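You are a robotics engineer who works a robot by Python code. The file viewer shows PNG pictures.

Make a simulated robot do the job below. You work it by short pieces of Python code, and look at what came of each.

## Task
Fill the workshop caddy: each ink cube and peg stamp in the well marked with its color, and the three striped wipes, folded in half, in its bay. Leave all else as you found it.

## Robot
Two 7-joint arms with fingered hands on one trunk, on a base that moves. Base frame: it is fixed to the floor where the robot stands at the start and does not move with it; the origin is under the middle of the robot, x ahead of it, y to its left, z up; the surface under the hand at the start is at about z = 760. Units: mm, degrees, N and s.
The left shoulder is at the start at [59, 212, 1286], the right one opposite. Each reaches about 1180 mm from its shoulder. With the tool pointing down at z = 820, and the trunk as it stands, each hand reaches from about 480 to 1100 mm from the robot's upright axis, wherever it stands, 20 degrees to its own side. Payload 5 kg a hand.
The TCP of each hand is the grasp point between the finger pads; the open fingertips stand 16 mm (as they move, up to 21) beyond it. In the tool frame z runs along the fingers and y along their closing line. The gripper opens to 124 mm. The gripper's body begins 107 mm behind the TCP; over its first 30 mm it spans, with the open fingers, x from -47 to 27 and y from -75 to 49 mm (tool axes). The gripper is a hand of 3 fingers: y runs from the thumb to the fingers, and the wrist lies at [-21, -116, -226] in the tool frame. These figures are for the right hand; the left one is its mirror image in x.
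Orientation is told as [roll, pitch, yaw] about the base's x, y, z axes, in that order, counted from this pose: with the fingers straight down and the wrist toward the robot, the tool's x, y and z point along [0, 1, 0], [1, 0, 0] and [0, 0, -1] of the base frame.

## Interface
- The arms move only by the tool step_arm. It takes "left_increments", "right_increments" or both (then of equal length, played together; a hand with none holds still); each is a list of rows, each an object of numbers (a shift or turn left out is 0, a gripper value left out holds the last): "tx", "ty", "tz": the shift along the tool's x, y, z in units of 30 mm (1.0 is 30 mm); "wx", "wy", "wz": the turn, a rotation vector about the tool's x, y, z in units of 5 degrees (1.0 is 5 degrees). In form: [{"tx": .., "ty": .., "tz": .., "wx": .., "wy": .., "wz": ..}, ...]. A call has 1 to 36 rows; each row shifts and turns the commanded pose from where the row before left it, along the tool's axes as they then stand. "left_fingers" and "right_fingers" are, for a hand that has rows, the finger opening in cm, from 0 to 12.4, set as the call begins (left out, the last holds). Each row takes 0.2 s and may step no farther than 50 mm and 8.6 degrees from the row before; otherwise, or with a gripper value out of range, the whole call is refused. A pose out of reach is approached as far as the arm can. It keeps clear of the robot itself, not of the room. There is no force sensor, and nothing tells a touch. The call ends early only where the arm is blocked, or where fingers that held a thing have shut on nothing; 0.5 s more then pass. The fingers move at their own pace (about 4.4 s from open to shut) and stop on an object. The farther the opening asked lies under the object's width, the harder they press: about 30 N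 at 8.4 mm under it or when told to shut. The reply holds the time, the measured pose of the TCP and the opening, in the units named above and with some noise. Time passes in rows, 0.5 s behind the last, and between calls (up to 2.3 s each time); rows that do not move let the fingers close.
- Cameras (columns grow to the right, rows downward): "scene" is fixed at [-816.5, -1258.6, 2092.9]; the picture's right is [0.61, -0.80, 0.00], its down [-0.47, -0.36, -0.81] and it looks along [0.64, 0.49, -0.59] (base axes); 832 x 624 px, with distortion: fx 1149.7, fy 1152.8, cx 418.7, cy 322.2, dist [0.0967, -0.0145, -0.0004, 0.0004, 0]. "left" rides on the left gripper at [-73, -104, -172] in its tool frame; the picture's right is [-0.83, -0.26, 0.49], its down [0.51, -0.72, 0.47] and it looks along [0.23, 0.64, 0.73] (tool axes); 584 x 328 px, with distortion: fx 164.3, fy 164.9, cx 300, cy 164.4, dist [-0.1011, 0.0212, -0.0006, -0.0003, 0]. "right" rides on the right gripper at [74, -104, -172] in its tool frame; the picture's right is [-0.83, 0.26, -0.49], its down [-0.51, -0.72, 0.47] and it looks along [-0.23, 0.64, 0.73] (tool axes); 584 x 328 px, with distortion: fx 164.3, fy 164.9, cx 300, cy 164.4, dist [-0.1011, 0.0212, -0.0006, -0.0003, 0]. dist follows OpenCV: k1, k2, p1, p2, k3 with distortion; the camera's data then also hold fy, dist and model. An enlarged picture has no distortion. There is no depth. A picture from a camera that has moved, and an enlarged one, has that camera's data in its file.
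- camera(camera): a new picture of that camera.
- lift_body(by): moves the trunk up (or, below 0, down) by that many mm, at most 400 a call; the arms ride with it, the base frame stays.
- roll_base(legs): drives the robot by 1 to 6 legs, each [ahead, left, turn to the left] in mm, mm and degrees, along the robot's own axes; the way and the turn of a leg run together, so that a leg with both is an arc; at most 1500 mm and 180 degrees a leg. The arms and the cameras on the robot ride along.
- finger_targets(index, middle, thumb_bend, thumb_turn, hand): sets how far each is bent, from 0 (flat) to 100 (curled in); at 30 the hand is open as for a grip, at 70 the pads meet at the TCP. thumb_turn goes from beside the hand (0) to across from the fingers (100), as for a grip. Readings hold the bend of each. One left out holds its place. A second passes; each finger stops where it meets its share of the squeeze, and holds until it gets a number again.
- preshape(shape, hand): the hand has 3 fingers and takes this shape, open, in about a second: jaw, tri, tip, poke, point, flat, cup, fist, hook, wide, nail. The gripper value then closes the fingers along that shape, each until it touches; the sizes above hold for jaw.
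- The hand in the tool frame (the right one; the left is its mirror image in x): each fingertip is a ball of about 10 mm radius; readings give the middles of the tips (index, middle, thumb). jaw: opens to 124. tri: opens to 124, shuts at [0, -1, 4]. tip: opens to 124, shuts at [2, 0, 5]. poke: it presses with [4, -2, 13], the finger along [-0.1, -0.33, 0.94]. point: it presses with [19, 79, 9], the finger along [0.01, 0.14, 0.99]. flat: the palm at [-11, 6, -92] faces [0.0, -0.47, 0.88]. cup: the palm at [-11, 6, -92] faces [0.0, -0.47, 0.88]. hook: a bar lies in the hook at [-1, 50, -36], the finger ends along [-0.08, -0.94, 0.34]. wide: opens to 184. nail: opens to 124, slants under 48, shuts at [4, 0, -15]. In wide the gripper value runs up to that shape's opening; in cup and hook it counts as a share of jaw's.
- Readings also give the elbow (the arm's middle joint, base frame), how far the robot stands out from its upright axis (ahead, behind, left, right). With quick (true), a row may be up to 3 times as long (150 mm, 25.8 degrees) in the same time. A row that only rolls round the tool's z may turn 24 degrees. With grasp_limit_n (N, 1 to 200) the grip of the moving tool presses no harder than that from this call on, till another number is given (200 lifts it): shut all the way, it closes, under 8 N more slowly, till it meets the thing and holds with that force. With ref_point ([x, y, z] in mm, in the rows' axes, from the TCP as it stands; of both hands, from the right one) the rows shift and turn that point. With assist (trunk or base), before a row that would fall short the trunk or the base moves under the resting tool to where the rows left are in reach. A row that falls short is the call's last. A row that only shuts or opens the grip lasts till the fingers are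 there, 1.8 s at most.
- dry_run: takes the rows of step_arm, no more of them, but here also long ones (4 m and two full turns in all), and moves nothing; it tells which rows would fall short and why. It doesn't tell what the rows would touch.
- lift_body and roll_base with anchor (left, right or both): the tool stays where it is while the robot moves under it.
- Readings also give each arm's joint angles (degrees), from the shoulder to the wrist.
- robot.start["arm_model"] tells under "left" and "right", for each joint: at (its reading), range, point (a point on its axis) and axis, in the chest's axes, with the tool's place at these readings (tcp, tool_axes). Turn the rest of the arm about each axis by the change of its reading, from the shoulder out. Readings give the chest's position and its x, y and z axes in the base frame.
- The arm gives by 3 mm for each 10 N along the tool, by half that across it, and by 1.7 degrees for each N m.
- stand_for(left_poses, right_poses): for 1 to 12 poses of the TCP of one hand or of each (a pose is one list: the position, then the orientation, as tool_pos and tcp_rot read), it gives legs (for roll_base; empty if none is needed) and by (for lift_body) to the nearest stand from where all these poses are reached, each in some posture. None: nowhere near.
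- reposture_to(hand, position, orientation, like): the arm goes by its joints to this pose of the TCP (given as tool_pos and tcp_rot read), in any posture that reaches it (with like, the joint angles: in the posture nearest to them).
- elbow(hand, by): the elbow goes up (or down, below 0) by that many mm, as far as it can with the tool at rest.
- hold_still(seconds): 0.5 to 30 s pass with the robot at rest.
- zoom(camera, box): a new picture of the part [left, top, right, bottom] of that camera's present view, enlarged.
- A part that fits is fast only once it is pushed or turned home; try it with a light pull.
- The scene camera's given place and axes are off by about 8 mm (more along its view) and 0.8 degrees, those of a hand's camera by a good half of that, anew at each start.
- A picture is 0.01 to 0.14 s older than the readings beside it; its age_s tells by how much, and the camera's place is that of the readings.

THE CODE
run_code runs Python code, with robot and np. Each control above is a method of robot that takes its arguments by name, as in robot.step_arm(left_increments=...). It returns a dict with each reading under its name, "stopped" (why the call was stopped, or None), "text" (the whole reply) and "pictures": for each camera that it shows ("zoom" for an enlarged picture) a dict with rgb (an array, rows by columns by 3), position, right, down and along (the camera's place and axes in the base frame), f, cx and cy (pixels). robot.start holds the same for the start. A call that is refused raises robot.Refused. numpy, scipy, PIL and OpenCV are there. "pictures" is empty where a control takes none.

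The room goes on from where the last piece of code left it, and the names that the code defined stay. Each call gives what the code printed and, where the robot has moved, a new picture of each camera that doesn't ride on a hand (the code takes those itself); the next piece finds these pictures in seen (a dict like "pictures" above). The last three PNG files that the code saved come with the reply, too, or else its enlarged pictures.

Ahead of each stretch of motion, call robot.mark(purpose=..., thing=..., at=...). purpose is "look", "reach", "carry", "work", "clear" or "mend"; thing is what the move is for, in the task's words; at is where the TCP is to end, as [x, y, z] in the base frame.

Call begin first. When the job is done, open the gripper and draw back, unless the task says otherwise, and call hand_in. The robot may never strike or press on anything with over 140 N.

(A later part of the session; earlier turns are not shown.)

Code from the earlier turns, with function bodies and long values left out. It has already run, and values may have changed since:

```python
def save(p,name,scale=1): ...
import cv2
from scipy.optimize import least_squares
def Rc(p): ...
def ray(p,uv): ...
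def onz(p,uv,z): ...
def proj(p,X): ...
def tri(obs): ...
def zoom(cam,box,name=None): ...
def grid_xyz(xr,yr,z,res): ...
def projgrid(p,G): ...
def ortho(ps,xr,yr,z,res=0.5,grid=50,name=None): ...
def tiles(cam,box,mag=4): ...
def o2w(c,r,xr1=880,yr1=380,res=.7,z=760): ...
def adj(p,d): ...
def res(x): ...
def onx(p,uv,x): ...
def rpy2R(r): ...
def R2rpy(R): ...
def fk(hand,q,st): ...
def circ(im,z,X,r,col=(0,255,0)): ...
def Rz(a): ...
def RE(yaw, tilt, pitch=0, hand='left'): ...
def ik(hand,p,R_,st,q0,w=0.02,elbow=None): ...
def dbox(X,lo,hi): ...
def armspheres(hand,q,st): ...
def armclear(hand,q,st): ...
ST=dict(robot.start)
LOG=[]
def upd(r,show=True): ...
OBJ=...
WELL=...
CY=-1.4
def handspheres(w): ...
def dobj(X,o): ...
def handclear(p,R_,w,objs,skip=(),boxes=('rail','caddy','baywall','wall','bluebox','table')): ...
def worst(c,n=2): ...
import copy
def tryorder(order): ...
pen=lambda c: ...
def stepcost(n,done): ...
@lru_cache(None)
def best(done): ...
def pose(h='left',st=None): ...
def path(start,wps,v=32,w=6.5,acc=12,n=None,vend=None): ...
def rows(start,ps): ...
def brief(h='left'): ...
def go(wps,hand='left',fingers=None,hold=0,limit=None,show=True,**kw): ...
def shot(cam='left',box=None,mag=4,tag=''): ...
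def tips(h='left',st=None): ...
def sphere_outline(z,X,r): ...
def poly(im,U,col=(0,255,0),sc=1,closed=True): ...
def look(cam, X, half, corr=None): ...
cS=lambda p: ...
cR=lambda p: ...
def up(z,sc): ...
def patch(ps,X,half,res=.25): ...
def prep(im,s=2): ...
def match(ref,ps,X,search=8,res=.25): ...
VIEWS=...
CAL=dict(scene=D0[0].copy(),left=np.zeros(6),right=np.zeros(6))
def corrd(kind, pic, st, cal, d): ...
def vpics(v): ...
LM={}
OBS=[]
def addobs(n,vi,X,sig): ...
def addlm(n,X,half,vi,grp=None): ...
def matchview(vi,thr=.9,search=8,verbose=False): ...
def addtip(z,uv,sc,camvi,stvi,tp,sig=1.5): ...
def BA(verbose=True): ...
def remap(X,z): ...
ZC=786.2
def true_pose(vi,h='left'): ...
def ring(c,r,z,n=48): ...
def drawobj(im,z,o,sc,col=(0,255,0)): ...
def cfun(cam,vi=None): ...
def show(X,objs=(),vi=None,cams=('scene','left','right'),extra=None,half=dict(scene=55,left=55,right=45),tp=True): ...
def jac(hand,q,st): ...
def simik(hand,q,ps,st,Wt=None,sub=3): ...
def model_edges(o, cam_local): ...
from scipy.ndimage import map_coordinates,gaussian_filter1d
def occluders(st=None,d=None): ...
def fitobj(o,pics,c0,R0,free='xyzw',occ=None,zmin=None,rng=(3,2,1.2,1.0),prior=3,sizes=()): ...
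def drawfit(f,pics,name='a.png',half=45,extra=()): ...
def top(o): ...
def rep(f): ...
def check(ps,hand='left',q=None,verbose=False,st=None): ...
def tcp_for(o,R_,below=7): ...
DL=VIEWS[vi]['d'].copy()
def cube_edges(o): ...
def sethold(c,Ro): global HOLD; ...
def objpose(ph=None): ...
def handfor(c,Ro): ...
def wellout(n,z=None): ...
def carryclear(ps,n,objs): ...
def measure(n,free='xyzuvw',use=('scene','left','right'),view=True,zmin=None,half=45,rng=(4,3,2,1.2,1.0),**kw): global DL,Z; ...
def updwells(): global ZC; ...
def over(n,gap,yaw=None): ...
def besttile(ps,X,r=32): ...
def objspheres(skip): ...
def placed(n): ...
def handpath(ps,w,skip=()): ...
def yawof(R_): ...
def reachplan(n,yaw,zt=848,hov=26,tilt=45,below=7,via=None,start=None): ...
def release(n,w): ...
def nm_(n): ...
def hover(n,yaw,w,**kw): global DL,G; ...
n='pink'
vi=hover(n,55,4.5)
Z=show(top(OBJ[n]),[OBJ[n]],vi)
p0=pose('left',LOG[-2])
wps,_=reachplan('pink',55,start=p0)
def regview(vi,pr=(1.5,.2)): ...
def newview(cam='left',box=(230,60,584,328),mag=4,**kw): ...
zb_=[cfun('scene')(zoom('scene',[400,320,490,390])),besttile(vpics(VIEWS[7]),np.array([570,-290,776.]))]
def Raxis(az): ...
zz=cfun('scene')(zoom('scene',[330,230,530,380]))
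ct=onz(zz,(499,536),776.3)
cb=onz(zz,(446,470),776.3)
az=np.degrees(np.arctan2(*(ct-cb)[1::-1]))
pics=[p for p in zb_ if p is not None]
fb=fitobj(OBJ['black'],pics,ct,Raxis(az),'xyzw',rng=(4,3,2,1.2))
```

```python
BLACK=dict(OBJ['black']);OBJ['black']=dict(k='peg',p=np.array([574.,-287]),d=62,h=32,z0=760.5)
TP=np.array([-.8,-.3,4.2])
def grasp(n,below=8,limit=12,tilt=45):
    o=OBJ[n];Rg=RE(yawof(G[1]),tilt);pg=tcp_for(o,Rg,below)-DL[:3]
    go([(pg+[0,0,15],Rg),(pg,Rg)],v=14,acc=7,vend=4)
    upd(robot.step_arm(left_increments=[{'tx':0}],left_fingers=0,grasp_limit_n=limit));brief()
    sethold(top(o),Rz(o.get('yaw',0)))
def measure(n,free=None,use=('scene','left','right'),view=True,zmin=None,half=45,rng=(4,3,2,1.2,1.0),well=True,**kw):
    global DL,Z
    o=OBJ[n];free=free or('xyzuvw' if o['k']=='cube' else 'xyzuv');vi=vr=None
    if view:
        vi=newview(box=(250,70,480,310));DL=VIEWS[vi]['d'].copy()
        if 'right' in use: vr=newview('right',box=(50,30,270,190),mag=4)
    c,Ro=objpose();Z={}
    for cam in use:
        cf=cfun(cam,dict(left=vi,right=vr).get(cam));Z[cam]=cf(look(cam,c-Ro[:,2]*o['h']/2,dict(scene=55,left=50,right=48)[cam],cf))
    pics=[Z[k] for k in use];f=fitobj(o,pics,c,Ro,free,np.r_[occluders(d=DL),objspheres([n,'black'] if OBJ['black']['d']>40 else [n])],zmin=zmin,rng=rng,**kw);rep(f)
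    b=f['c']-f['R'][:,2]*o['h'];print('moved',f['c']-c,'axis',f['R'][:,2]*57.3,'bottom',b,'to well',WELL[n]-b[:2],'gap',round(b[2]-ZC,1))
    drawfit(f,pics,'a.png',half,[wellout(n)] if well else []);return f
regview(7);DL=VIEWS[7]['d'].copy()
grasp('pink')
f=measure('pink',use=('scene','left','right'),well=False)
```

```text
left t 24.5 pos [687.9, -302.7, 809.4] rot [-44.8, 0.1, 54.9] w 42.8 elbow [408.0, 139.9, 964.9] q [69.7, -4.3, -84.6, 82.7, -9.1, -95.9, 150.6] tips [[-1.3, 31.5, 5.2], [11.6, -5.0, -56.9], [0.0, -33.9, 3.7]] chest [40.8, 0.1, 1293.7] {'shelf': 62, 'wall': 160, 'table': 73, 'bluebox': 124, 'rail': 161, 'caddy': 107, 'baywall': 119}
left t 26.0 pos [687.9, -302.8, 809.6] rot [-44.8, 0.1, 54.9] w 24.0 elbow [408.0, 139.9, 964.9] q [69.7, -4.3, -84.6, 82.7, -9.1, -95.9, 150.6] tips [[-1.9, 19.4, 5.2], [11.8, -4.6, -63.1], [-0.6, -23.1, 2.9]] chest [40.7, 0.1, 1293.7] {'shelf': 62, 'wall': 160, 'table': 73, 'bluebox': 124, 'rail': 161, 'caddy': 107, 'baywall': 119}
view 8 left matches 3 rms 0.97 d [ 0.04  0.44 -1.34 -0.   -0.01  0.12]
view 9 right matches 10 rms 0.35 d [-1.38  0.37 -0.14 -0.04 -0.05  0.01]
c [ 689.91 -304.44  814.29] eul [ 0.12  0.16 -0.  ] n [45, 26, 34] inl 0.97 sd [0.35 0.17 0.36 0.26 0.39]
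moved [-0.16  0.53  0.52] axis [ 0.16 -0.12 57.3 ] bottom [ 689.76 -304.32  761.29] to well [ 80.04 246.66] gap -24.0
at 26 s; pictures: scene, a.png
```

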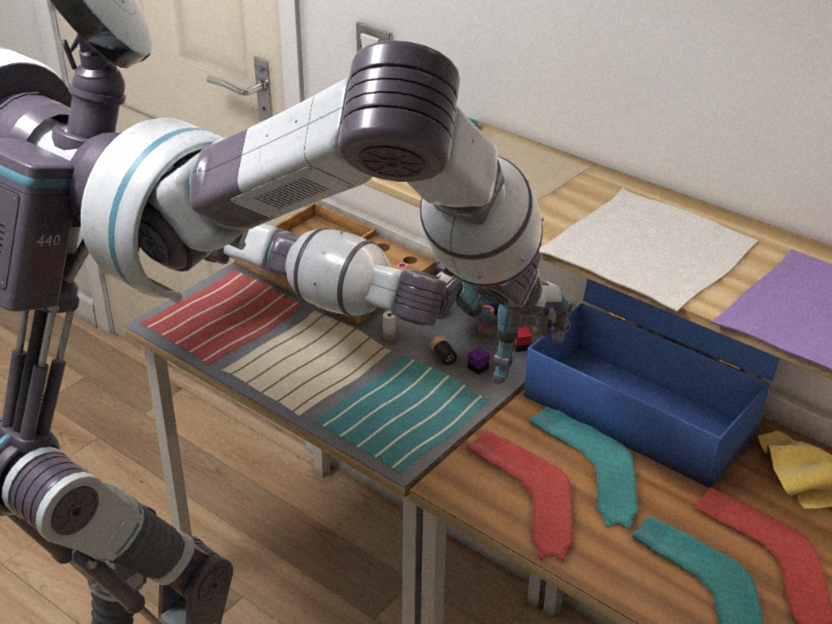

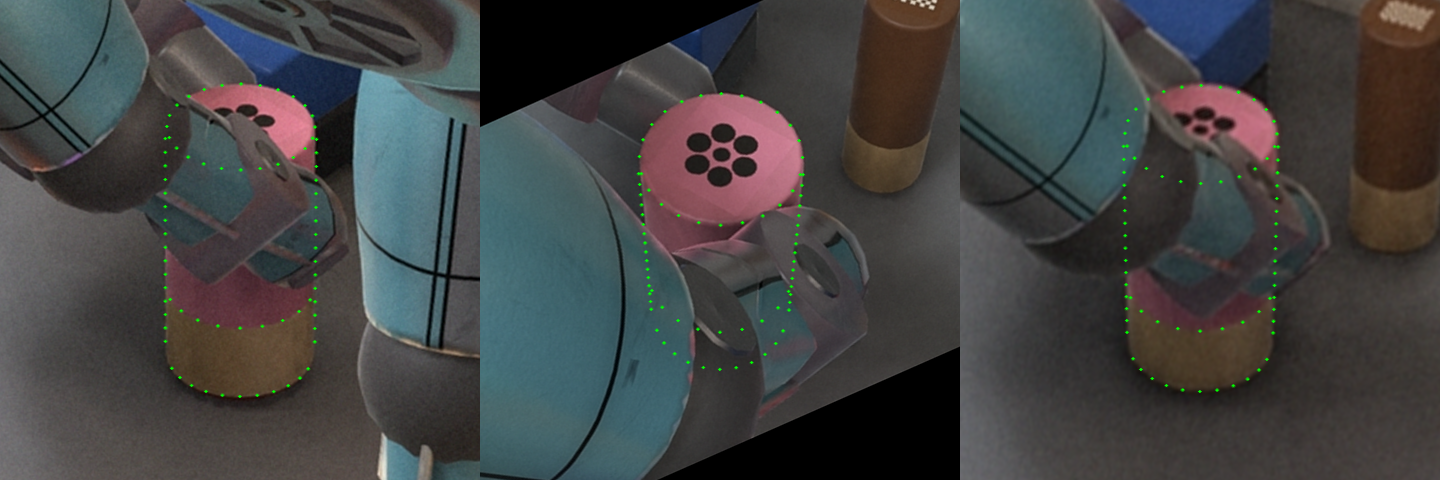

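```python
LM['pinkT']['live']=False
sethold(f['c'],f['R']);n='pink';ph=over(n,7,60);ph=(ph[0]-[.3,-1.5,1],ph[1]);p0,R0_=pose()
wps=[(p0+[0,1,30],R0_),((695,-255,858),RE(55,45)),((714,-175,860),RE(57,45)),((752,-90,858),RE(60,45)),(ph[0]+[-1,-2,10],ph[1]),ph]
ps=path(pose(),wps,v=20,acc=8,vend=4);print(len(ps),check(ps),ph[0],carryclear(ps,n,OBJ))
robot.mark(purpose='carry',thing=nm_(n),at=(ph[0]-[0,0,24]).round().tolist())
go(wps,v=20,acc=8,vend=4,hold=1)
f=measure(n)
```

```text
19 ({'shelf': 11, 'wall': 84, 'table': 79, 'caddy': 80, 'jl': 15}, array([ 71.4,  20.9, -77.4, 100. ,  -3.9, -91.9, 147.5]), array([409., 349., 988.])) [767.38 -54.72 839.58] [('o-cad', 5), ('yellow', 17), ('green', 17), ('h-wall', 23), ('h-rail', 23)]
left t 30.3 pos [767.4, -55.8, 839.3] rot [-44.9, 0.2, 59.8] w 24.0 elbow [409.9, 350.0, 988.9] q [71.6, 20.9, -77.7, 100.1, -3.7, -91.8, 147.5] tips [[-1.9, 19.4, 5.2], [11.6, -2.9, -70.6], [-0.6, -23.1, 2.9]] chest [40.8, 0.1, 1293.6] {'shelf': 34, 'wall': 84, 'table': 104, 'bluebox': 341, 'rail': 110, 'caddy': 80, 'baywall': 92}
view 10 left matches 1 rms 0.14 d [-0.69 -0.38 -0.15 -0.    0.01  0.01]
view 11 right matches 30 rms 0.32 d [-1.53  0.6  -0.72 -0.06 -0.13 -0.  ]
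c [768.96 -57.44 845.06] eul [-0.46  0.32  4.9 ] n [44, 27, 37] inl 0.94 sd [0.3  0.18 0.32 0.42 0.51]
moved [-0.57 -0.19  1.06] axis [ 0.27  0.49 57.3 ] bottom [768.71 -57.89 792.06] to well [1.1  0.23] gap 6.8
at 30 s; pictures: scene, a.png
```

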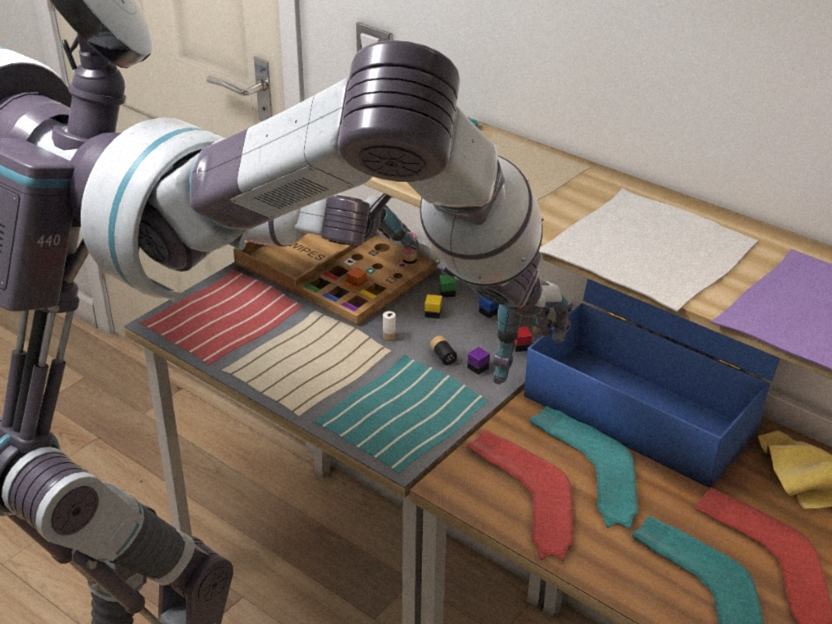

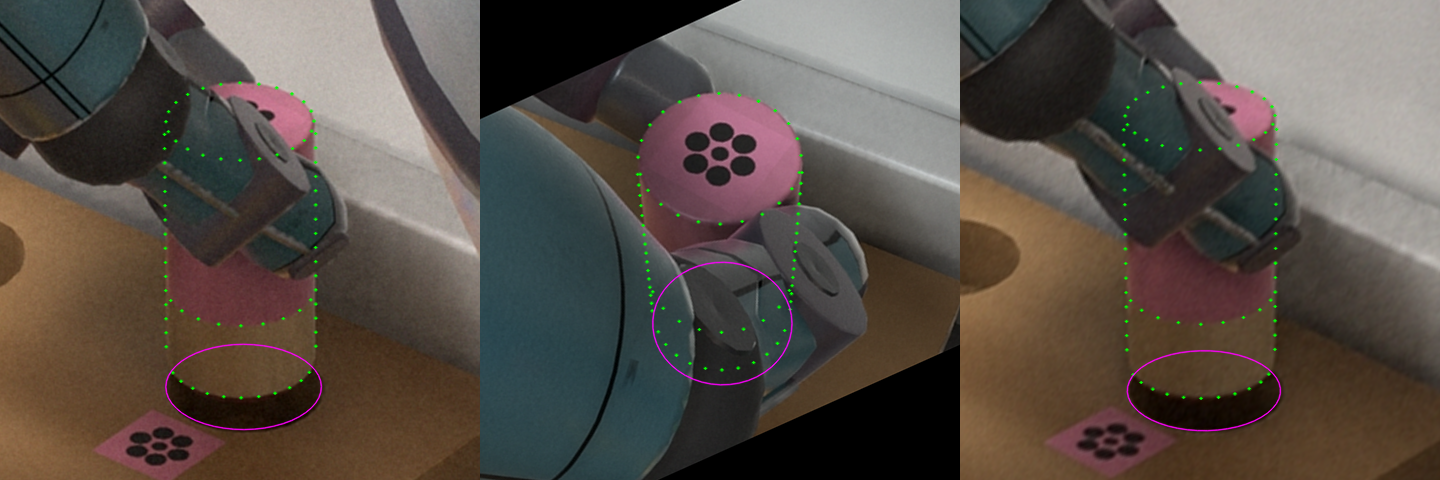

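```python
HM=np.zeros((328,584),np.uint8)
cv2.fillPoly(HM,[(np.array([(0,290),(130,318),(185,335),(300,272),(390,258),(470,227),(520,235),(535,255),(580,310),(615,365),(645,450),(635,485),(545,500),(440,425),(400,478),(330,543),(270,573),(195,656),(0,656)])/2).astype(np.int32)],1);HM=cv2.dilate(HM,np.ones((7,7)))
def edge_meas(pics,X,Tn,rg):
    # offsets of the picture's edges from the model points, each in the best tile
    C=pics[0]['position'];V=X-C;V/=np.linalg.norm(V,axis=1,keepdims=True);Nn=np.cross(V,Tn);Nn/=np.linalg.norm(Nn,axis=1,keepdims=True)
    s=np.arange(-rg-.6,rg+.61,.1);S=np.full(len(X),np.nan);Wt=np.zeros(len(X));M=[]
    for p in pics:
        u,v=projgrid(p,X);h,w=p['rgb'].shape[:2];M.append(np.minimum(np.minimum(u,w-u),np.minimum(v,h-v)))
    M=np.array(M);bi=M.argmax(0)
    for k in set(bi):
        p=pics[k];I=np.where((bi==k)&(M[k]>20))[0]
        if not len(I): continue
        im=cv2.GaussianBlur(np.sqrt(p['rgb'].astype(np.float32)),(0,0),.8)
        G_=X[I,None,None]+s[None,:,None,None]*Nn[I,None,None]+np.array([-.8,0,.8])[None,None,:,None]*Tn[I,None,None];u,v=projgrid(p,G_)
        pr=np.stack([map_coordinates(im[...,ch],[v,u],order=1,mode='nearest').mean(2) for ch in range(3)],-1)
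        g=np.linalg.norm(gaussian_filter1d(pr,2,axis=1,order=1),axis=2)*10;j=(g*np.exp(-s**2/(2*(rg*1.2)**2)))[:,6:-6].argmax(1)+6;gm=g[np.arange(len(I)),j]
        ok=(gm>.8)&(j>6)&(j<len(s)-7);S[I[ok]]=s[j[ok]];Wt[I]=np.minimum(gm/3,1)
    return Nn,S,Wt
def seg(a,b,n):
    a=np.array(a,float);b=np.array(b,float);t=np.linspace(.04,.96,n)[:,None];return a+(b-a)*t,np.tile((b-a)/np.linalg.norm(b-a),(n,1))
FR=remap([796.5,-102.75,790.3],ZC);NR=remap([550,-97.3,790.3],ZC);FL=remap([799.7,30,790.3],ZC)
CE=[seg(FR,NR,30),seg(FR,FL,16)]
for i,(X,Tn) in enumerate(CE):
    Nn,S,Wt=edge_meas(vpics(VIEWS[1])[:-1],X,Tn,1.5);ok=~np.isnan(S);t=np.linspace(0,1,len(X));c=np.polyfit(t[ok],S[ok],1);print(c,np.std(S[ok]-np.polyval(c,t[ok])))
    side=np.cross(Tn[0],[0,0,1.]);CE[i]=(X+side*(np.polyval(c,t)/(Nn@side))[:,None],Tn)
DONE={'orange':False}
def static_edges(C,skip):
    Xs=[c[0] for c in CE];Ts=[c[1] for c in CE];own=[np.full(len(c[0]),'') for c in CE]
    for k,o in OBJ.items():
        if k in skip or k in DONE or o['d']>40: continue
        Ro=Rz(o.get('yaw',0));P,T=model_edges(o,Ro.T@(C-top(o)));Xs.append(top(o)+P[::2]@Ro.T);Ts.append(T[::2]@Ro.T);own.append(np.full(len(P[::2]),k))
    for k in WELL:
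        if k in DONE: continue
        w=wellout(k)
        if len(w)==4:
            for i in range(4): a,b=seg(w[i],w[(i+1)%4],6);Xs.append(a[1:-1]);Ts.append(b[1:-1]);own.append(np.full(4,''))
        else:
            T=np.roll(w,-1,0)-np.roll(w,1,0);Xs.append(w[::4]);Ts.append((T/np.linalg.norm(T,axis=1,keepdims=True))[::4]);own.append(np.full(12,''))
    return np.concatenate(Xs),np.concatenate(Ts),np.concatenate(own)
def regview2(vi,skip=(),held=None,rng=(3,2,1.2,1)):
    v=VIEWS[vi];p0=pose('left',v['st'])[0];ob=[a for a in OBS if a[1]==vi]
    for rg in rng:
        ps=vpics(v);C=ps[-1]['position'];X,Tn,own=static_edges(C,skip);u,w=projgrid(ps[-1],X);ok=(u>0)&(u<583)&(w>0)&(w<327);ok[ok]=HM[w[ok].astype(int),u[ok].astype(int)]==0
        V=X-C;D=np.linalg.norm(V,axis=1);V/=D[:,None]
        for k in OBJ:
            if k in skip: continue
            oc=objspheres([a for a in OBJ if a!=k]);W=oc[:,:3]-C;al=V@W.T;pe=np.sqrt(np.maximum((W**2).sum(1)[None]-al**2,0));ok&=~(((pe<oc[:,3]+2)&(al<D[:,None])).any(1)&(own!=k))
        if held is not None:
            W=held[:,:3]-C;al=V@W.T;pe=np.sqrt(np.maximum((W**2).sum(1)[None]-al**2,0));ok&=~(pe<held[:,3]+2).any(1)
        X,Tn=X[ok],Tn[ok];Nn,S,Wt=edge_meas(ps[:-1],X,Tn,rg);ok=~np.isnan(S);X,Nn,S,Wt=X[ok],Nn[ok],S[ok],Wt[ok]/.8
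        for n_,_,c,sg in ob:
            vv=c@Rc(ps[-1]);L=LM[n_]['X'];e=C+vv*((L-C)@vv)-L;a=np.cross(vv,[0,0,1.]);a/=np.linalg.norm(a)
            for nn in(a,np.cross(vv,a)): X=np.r_[X,[L]];Nn=np.r_[Nn,[nn]];S=np.r_[S,e@nn];Wt=np.r_[Wt,1/sg]
        A=-np.c_[Nn,np.cross(X-p0,Nn)*np.pi/180];pw=np.array([1/1.5]*3+[1/.15]*3);x=np.zeros(6)
        for it in range(10):
            w=Wt**2/(1+((A@x-S)/max(.35,rg*.6**it))**2);H=(A.T*w)@A+np.diag(pw**2);x=np.linalg.solve(H,(A.T*w)@S-pw**2*v['d'])
        v['d']=v['d']+x
    print('reg',vi,'n',len(S),'inl',round(float((abs(A@x-S)<.45).mean()),2),'d',v['d'],'sd',np.sqrt(np.diag(np.linalg.inv(H)))[:3])
def heldspheres(n):
    c,Ro=objpose();o=OBJ[n];return np.array([[*(c-Ro[:,2]*z_),o['d']/2*(1.4 if o['k']=='cube' else 1.1)] for z_ in np.linspace(4,o['h']-4,5)])
def measure(n,free=None,use=('scene','left','right'),view=True,zmin=None,half=45,rng=(4,3,2,1.2,1.0),well=True,**kw):
    global DL,Z
    o=OBJ[n];free=free or('xyzuvw' if o['k']=='cube' else 'xyzuv');vi=vr=None
    if view:
        vi=newview(box=(250,70,584,328));regview2(vi,[n],heldspheres(n));DL=VIEWS[vi]['d'].copy()
        if 'right' in use: vr=newview('right',box=(50,30,270,190),mag=4)
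    c,Ro=objpose();Z={}
    for cam in use:
        cf=cfun(cam,dict(left=vi,right=vr).get(cam));Z[cam]=cf(look(cam,c-Ro[:,2]*o['h']/2,dict(scene=55,left=50,right=48)[cam],cf))
    pics=[Z[k] for k in use];f=fitobj(o,pics,c,Ro,free,np.r_[occluders(d=DL),objspheres([n,'black'] if OBJ['black']['d']>40 else [n])],zmin=zmin,rng=rng,**kw);rep(f)
    b=f['c']-f['R'][:,2]*o['h'];p,R_=pose();print('moved',f['c']-c,'axis',f['R'][:,2]*57.3,'bottom',b,'to well',WELL[n]-b[:2],'gap',round(b[2]-ZC,1),'in hand',R_.T@(f['c']-p-DL[:3]))
    drawfit(f,pics,'a.png',half,[wellout(n)] if well else []);return f
for i in(3,5,6): d0=VIEWS[i]['d'].copy();regview2(i,['orange','black']);print('was',d0);VIEWS[i]['d']=d0
regview2(7,['black']);regview2(8,['black','pink'])
v8=VIEWS[8];p,R_=pose('left',v8['st']);print('pink in hand at pick',R_.T@(top(OBJ['pink'])-p-v8['d'][:3]))
f=measure(n)
```

```text
[ 0.45 -0.09] 0.0644791267019775
[0.28 0.15] 0.03957584142224035
reg 3 n 434 inl 0.94 d [ 0.25 -0.13  0.37  0.06 -0.07 -0.02] sd [0.22 0.16 0.33]
was [ 0.2  -0.05  0.35  0.04 -0.08 -0.02]
reg 5 n 480 inl 0.91 d [ 0.21 -1.29  0.88 -0.01 -0.11 -0.02] sd [0.14 0.14 0.26]
was [ 0.33 -1.23  0.66 -0.05 -0.09 -0.04]
reg 6 n 480 inl 0.92 d [ 0.14 -1.29  0.88 -0.03 -0.08  0.04] sd [0.14 0.14 0.25]
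was [ 0.26 -1.18  0.68 -0.07 -0.05  0.02]
reg 7 n 125 inl 0.82 d [ 0.1   0.51 -1.12 -0.    0.    0.06] sd [0.31 0.18 0.43]
reg 8 n 140 inl 0.87 d [-0.23  0.63 -1.03 -0.05  0.01  0.1 ] sd [0.35 0.15 0.45]
pink in hand at pick [-6.2  -0.92 -1.17]
view 12 left matches 0 rms 0.0 d [0. 0. 0. 0. 0. 0.]
reg 12 n 67 inl 0.76 d [-0.82 -0.06  0.37 -0.04  0.01 -0.02] sd [0.4  0.26 0.85]
view 13 right matches 30 rms 0.32 d [-1.55  0.59 -0.67 -0.06 -0.13 -0.  ]
c [769.51 -56.83 844.61] eul [-0.71  0.35  4.9 ] n [43, 27, 33] inl 0.96 sd [0.3  0.18 0.32 0.42 0.51]
moved [-0.03  0.42  0.61] axis [ 0.29  0.73 57.29] bottom [769.24 -57.51 791.61] to well [ 0.57 -0.16] gap 6.3 in hand [-5.62  0.62 -1.37]
at 30 s; pictures: a.png
```

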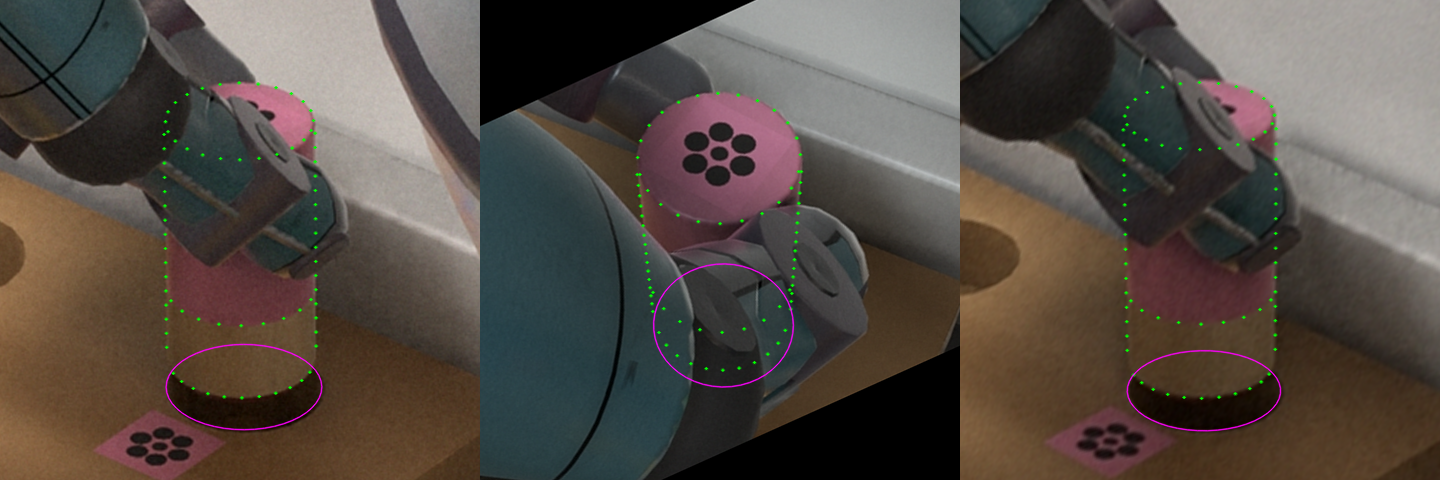

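```python
sethold(f['c']-[.35,.35,-.25],f['R'])
go([over(n,2.5),over(n,-6)],v=4,acc=3)
f=measure(n,view=False,zmin=ZC+1)
```

```text
left t 31.6 pos [768.1, -55.6, 826.9] rot [-44.8, -0.8, 59.7] w 24.0 elbow [406.8, 347.1, 984.0] q [70.9, 20.6, -78.2, 98.8, -5.1, -91.2, 147.6] tips [[-1.9, 19.4, 5.2], [11.6, -2.9, -70.6], [-0.6, -23.1, 2.9]] chest [40.8, 0.1, 1293.6] {'shelf': 46, 'wall': 84, 'table': 91, 'bluebox': 334, 'rail': 102, 'caddy': 67, 'baywall': 81}
c [770.09 -56.94 832.17] eul [ 0.26 -0.1   4.8 ] n [29, 26, 22] inl 0.9 sd [0.32 0.19 0.34 0.66 0.88]
moved [ 0.28  0.14 -0.28] axis [-0.08 -0.27 57.3 ] bottom [770.16 -56.69 779.17] to well [-0.35 -0.98] gap -6.1 in hand [-5.62  0.39 -1.31]
at 32 s; pictures: scene, a.png
```

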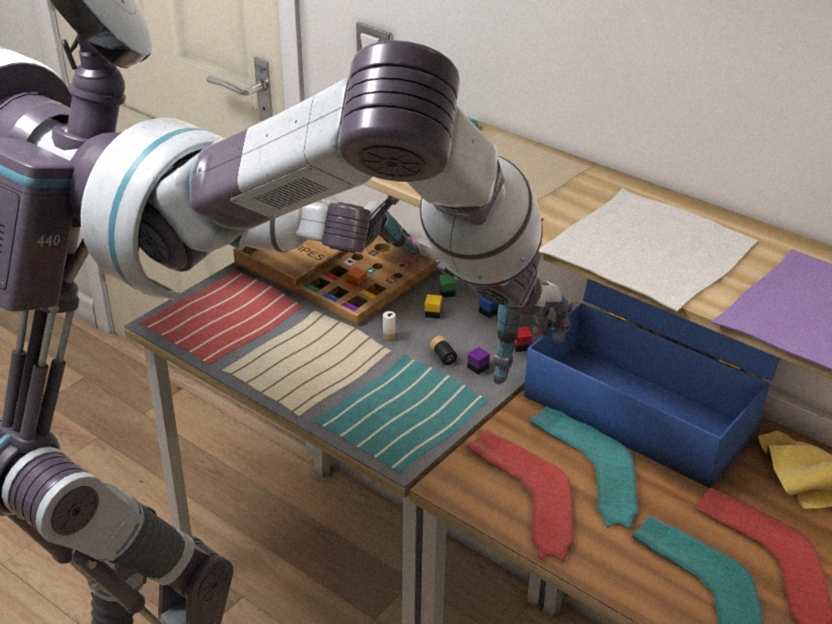

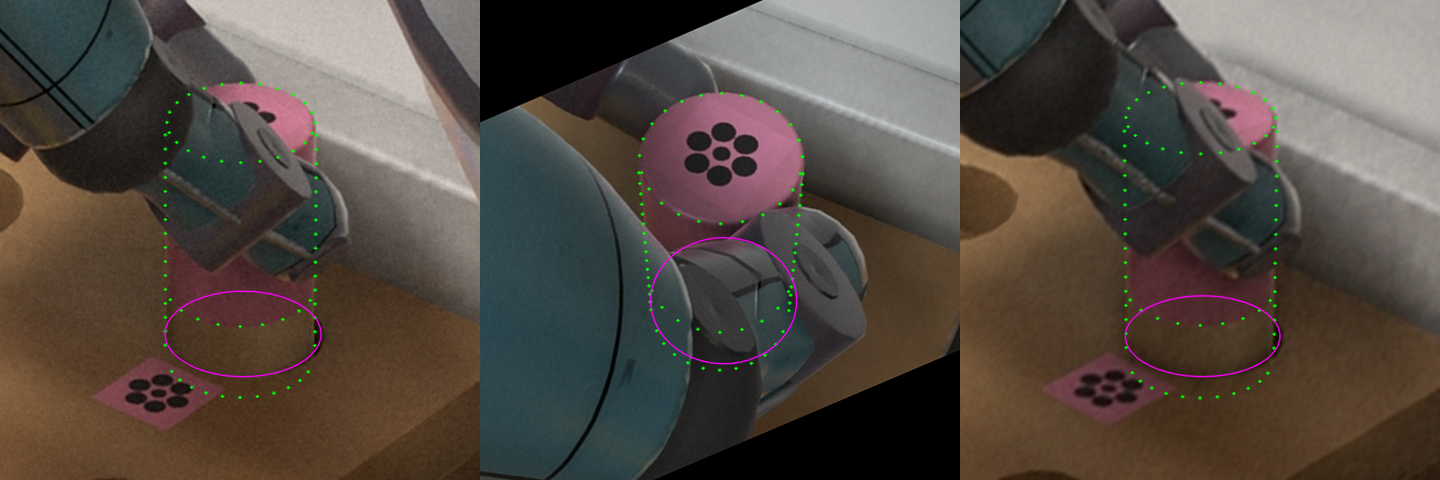

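```python
p,R_=pose();go([(p+[0,-.4,-8.3],R_)],v=5,acc=4)
f=measure(n,view=False,zmin=ZC+1)
def placed(n):
    o=copy.deepcopy(BLACK if n=='black' else OBJ[n]);o['p']=np.array(WELL[n]);o['z0']=769.3 if o['k']=='cube' else 770.2;o['yaw']=CY;return o
OBJ['pink']=placed('pink')
p0,R0_=pose();o=OBJ['yellow'];Rg=RE(o['yaw']+2,45);pg=tcp_for(o,Rg)
wps=[(p0+[-1,0,22],R0_),((750,-85,856),RE(55,45)),((695,-160,846),RE(36,45)),(pg+[0,0,28],Rg)]
ps=path(pose(),wps,v=20,w=4,acc=8);print(len(ps),check(ps+[(pg,Rg)]),handpath(ps[3:],44),handpath([(pg,Rg)],46,['yellow']))
```

```text
left t 32.5 pos [767.9, -55.5, 818.1] rot [-44.8, -0.8, 59.8] w 24.0 elbow [405.1, 345.2, 980.9] q [70.4, 20.4, -78.3, 98.0, -5.6, -90.5, 147.9] tips [[-1.9, 19.4, 5.2], [11.6, -2.9, -70.6], [-0.6, -23.1, 2.9]] chest [40.7, 0.1, 1293.6] {'shelf': 53, 'wall': 83, 'table': 82, 'bluebox': 331, 'rail': 97, 'caddy': 58, 'baywall': 75}
c [770.23 -56.73 823.3 ] eul [-0.39 -1.09  4.91] n [25, 27, 19] inl 0.97 sd [0.31 0.19 0.35 0.66 1.04]
moved [ 0.61  0.24 -0.34] axis [-1.12  0.29 57.29] bottom [771.27 -57.   770.32] to well [-1.46 -0.66] gap -15.0 in hand [-5.75  0.64 -1.09]
13 ({'shelf': 17, 'wall': 83, 'table': 54, 'caddy': 32, 'baywall': 79, 'jl': 22}, array([ 70.2,  19.8, -86.4, 102.7,  -5.8, -72.1, 139. ]), array([401., 340., 975.])) [('yellow', 17), ('pink', 19), ('green', 25), ('wall', 30)] [('table', 15), ('green', 16), ('caddy', 23), ('white', 28)]
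at 33 s; pictures: scene, a.png
```

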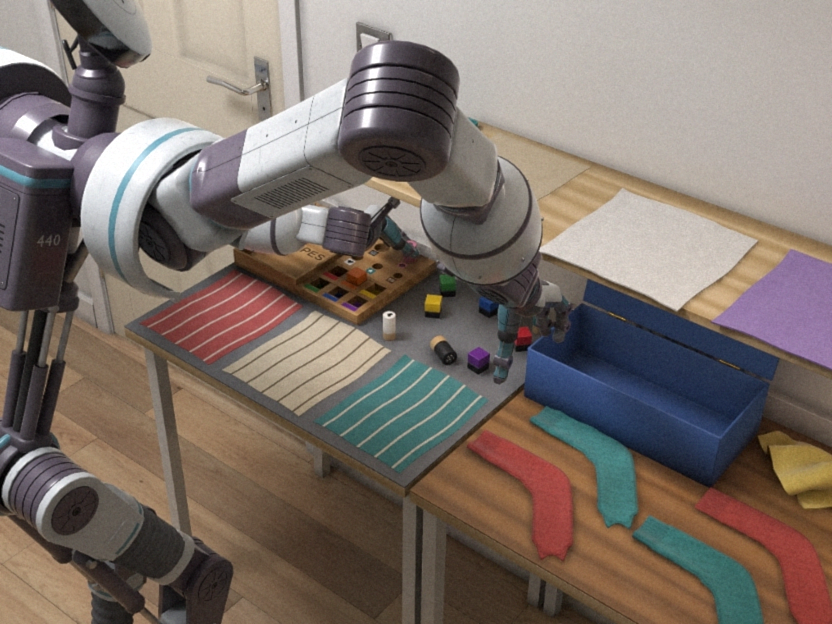

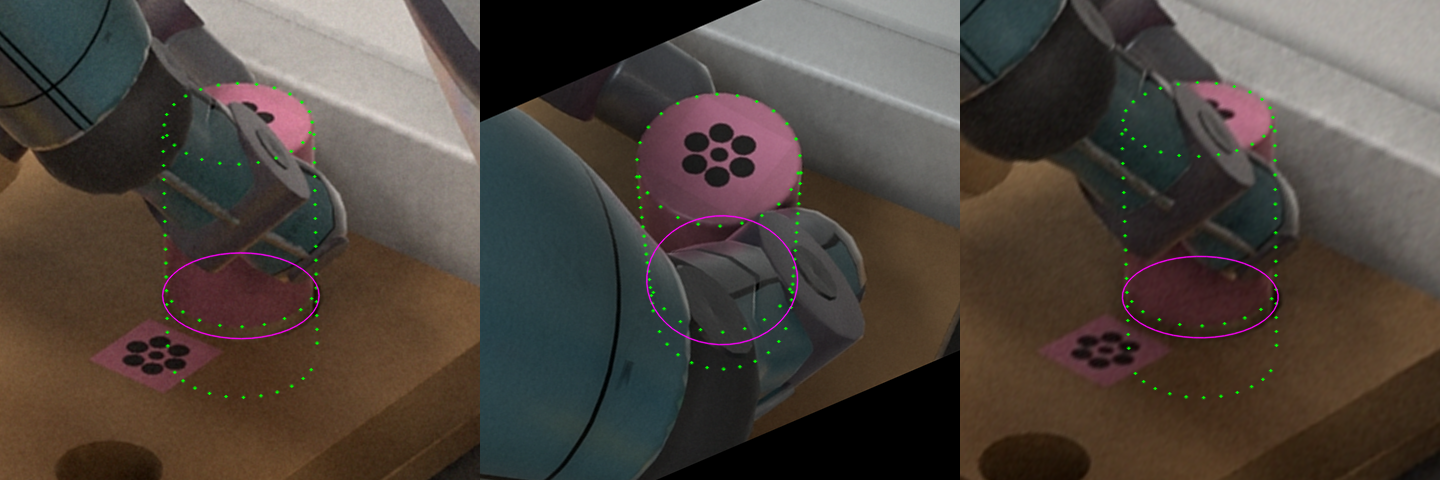

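```python
SL=dict(v=20,w=4,acc=8)
def release(n,w):
    robot.mark(purpose='clear',thing=nm_(n),at=pose()[0].round().tolist())
    upd(robot.step_arm(left_increments=[{'tx':0}],left_fingers=w));print('released',ST['left_width'],ST['left_fingertips'])
    OBJ[n]=placed(n);DONE[n]=True
    if n+'T' in LM: LM[n+'T']['live']=False
def arrive(n,wps,w,purpose='reach'):
    global G,DL
    G=(tcp_for(OBJ[n],wps[-1][1]),wps[-1][1]);robot.mark(purpose=purpose,thing=nm_(n),at=G[0].round().tolist());go(wps,fingers=w,**SL)
    vi=newview(box=(250,60,584,328));regview2(vi);DL=VIEWS[vi]['d'].copy();return vi
release('pink',4.0)
wps=[(p0+[-2,1,24],R0_),((745,-80,857),RE(55,45)),((695,-160,848),RE(36,45)),(pg+[0,0,28],Rg)]
n='yellow';vi=arrive(n,wps,4.6)
Z=show(top(OBJ[n]),[OBJ[n]],vi,cams=('scene','left'))
```

```text
released 40.0 [[-0.8, 29.8, 5.3], [12.8, -4.2, -57.5], [0.4, -31.2, 3.0]]
left t 37.1 pos [674.3, -185.1, 818.4] rot [-45.0, 0.2, 30.7] w 42.8 elbow [410.1, 341.7, 986.1] q [71.9, 20.1, -85.8, 105.2, -3.6, -74.5, 138.3] tips [[-0.8, 33.3, 4.8], [11.8, -3.8, -57.3], [-0.6, -34.2, 3.9]] chest [40.8, -0.2, 1294.1] {'shelf': 50, 'wall': 150, 'table': 82, 'bluebox': 271, 'rail': 156, 'caddy': 59, 'baywall': 99}
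view 14 left matches 2 rms 0.12 d [ 0.45 -0.1   0.72 -0.04 -0.02  0.02]
code18:28: RuntimeWarning: invalid value encountered in arccos
  r=o['d']/2;h=o['h'];az=np.arctan2(cam_local[1],cam_local[0]);e=np.arccos(r/np.hypot(*cam_local[:2]))
reg 14 n 194 inl 0.88 d [ 0.1   0.21  1.12 -0.07  0.02  0.03] sd [0.32 0.22 0.46]
at 37 s; pictures: scene, a.png, b.png
```

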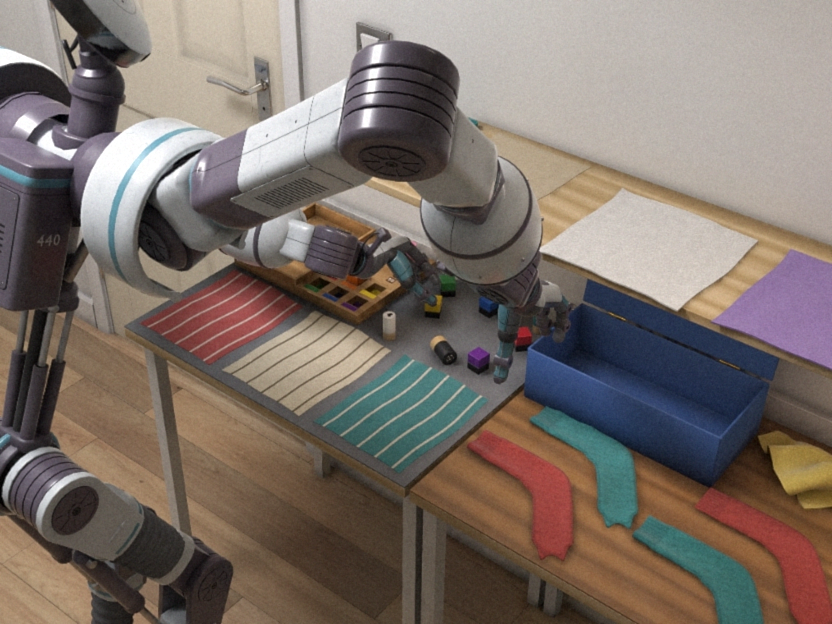

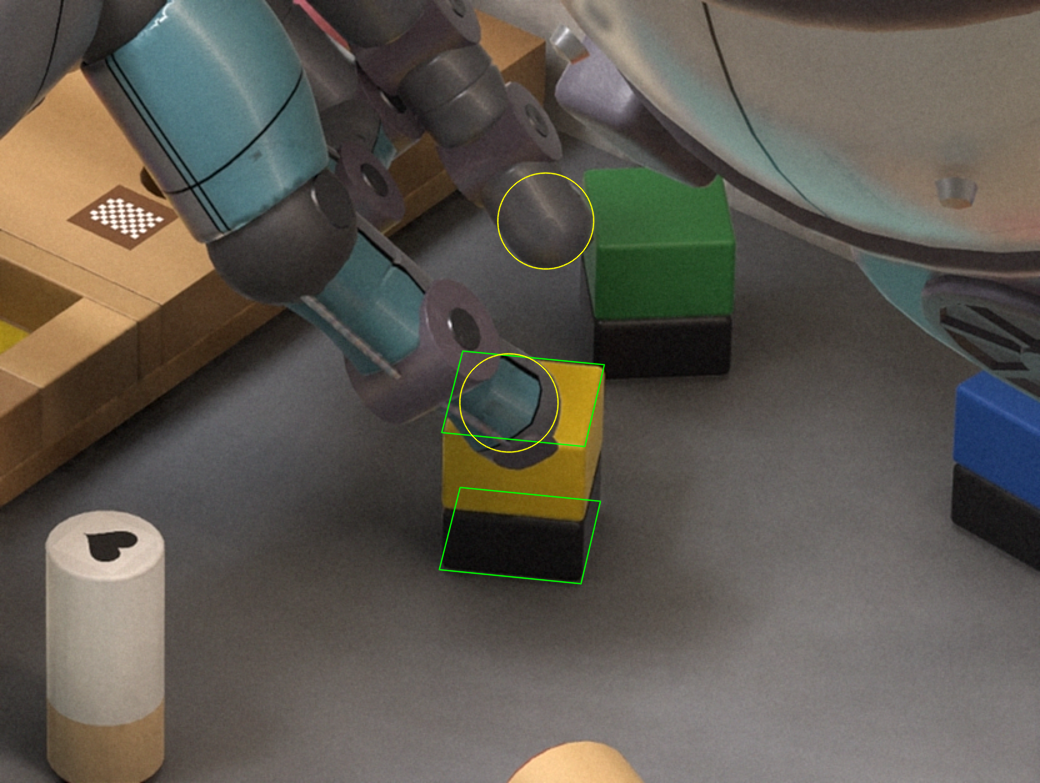

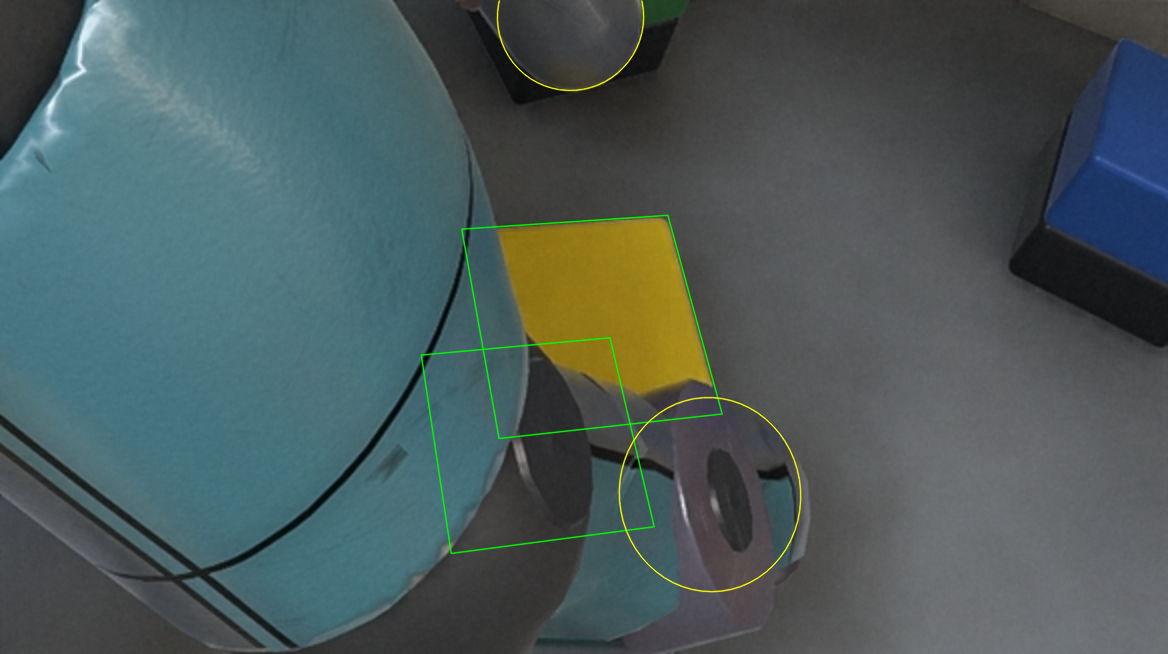

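```python
grasp('yellow',below=7)
f=measure(n,view=False,well=False,free='xyw');sethold(f['c'],f['R'])
def carry(n,wps,depth=22,**kw):
    ps=path(pose(),wps,vend=4,**SL);m=check(ps);cc=carryclear(ps[2:],n,OBJ);print(len(ps),m,cc)
    assert m[0].get('shelf',99)>5 and m[0]['jl']>3 and cc[0][1]>2
    robot.mark(purpose='carry',thing=nm_(n),at=(wps[-1][0]-[0,0,depth]).round().tolist())
    go(wps,vend=4,hold=1,**SL)
ph=over(n,5);ph=(ph[0]-[.2,-1.2,0],ph[1]);p0,R0_=pose()
carry(n,[(p0+[0,1,26],R0_),((660,-130,838),RE(17,45)),(ph[0]+[1,-4,10],ph[1]),ph])
f=measure(n)
```

```text
left t 38.4 pos [674.0, -185.2, 788.9] rot [-44.9, -0.3, 30.2] w 42.8 elbow [403.0, 340.0, 976.9] q [70.6, 19.8, -87.1, 102.6, -5.9, -72.0, 139.4] tips [[-0.8, 33.3, 4.8], [11.8, -3.8, -57.3], [-0.6, -34.2, 3.9]] chest [40.9, -0.1, 1293.8] {'shelf': 76, 'wall': 151, 'table': 53, 'bluebox': 260, 'rail': 147, 'caddy': 30, 'baywall': 79}
left t 39.9 pos [674.0, -185.2, 789.0] rot [-44.9, -0.3, 30.2] w 24.4 elbow [403.0, 340.0, 976.9] q [70.6, 19.8, -87.1, 102.6, -5.9, -72.0, 139.4] tips [[-2.1, 22.5, 5.0], [11.5, -5.0, -64.2], [-0.3, -23.7, 2.2]] chest [41.0, -0.1, 1293.8] {'shelf': 76, 'wall': 151, 'table': 53, 'bluebox': 260, 'rail': 147, 'caddy': 30, 'baywall': 79}
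c [ 676.42 -187.55  794.82] eul [ 0.   0.  26.7] n [63, 43, 58] inl 0.84 sd [0.08 0.06 0.29]
moved [0.81 0.27 0.  ] axis [ 0.  -0.  57.3] bottom [ 676.42 -187.55  759.82] to well [-32.12 119.67] gap -25.5 in hand [-5.7   0.74 -0.94]
13 ({'shelf': 47, 'table': 58, 'caddy': 35, 'baywall': 51, 'jl': 31}, array([ 79.7,  42.5, -92.3, 112.4,   8.7, -37.1, 121.1]), array([ 374.,  508., 1079.])) [('o-cad', 4), ('orange', 14), ('h-caddy', 20), ('h-orange', 21), ('h-green', 36)]
left t 43.0 pos [643.0, -63.5, 819.2] rot [-45.2, -0.3, 2.3] w 25.2 elbow [373.9, 509.0, 1076.9] q [79.6, 42.6, -92.1, 112.5, 8.3, -37.1, 121.6] tips [[-2.1, 22.5, 5.0], [11.9, -2.8, -71.2], [-0.3, -23.7, 2.2]] chest [41.3, -0.0, 1292.8] {'shelf': 73, 'wall': 142, 'table': 83, 'bluebox': 433, 'rail': 149, 'caddy': 59, 'baywall': 51}
view 15 left matches 16 rms 0.2 d [ 0.32 -0.99  0.82 -0.06 -0.04 -0.04]
reg 15 n 326 inl 0.91 d [ 0.18 -1.01  0.91 -0.05 -0.05 -0.02] sd [0.14 0.16 0.35]
view 16 right matches 26 rms 0.36 d [-1.52  0.67 -0.61 -0.06 -0.12 -0.  ]
c [643.47 -67.8  825.79] eul [-0.01  0.32 -1.27] n [71, 46, 71] inl 0.96 sd [0.1  0.08 0.09 0.25 0.27 0.43]
moved [-0.57 -1.12  0.76] axis [ 0.32 -0.   57.3 ] bottom [643.28 -67.8  790.79] to well [ 1.03 -0.08] gap 5.5 in hand [-6.35  0.18 -1.66]
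at 43 s; pictures: scene, a.png
```

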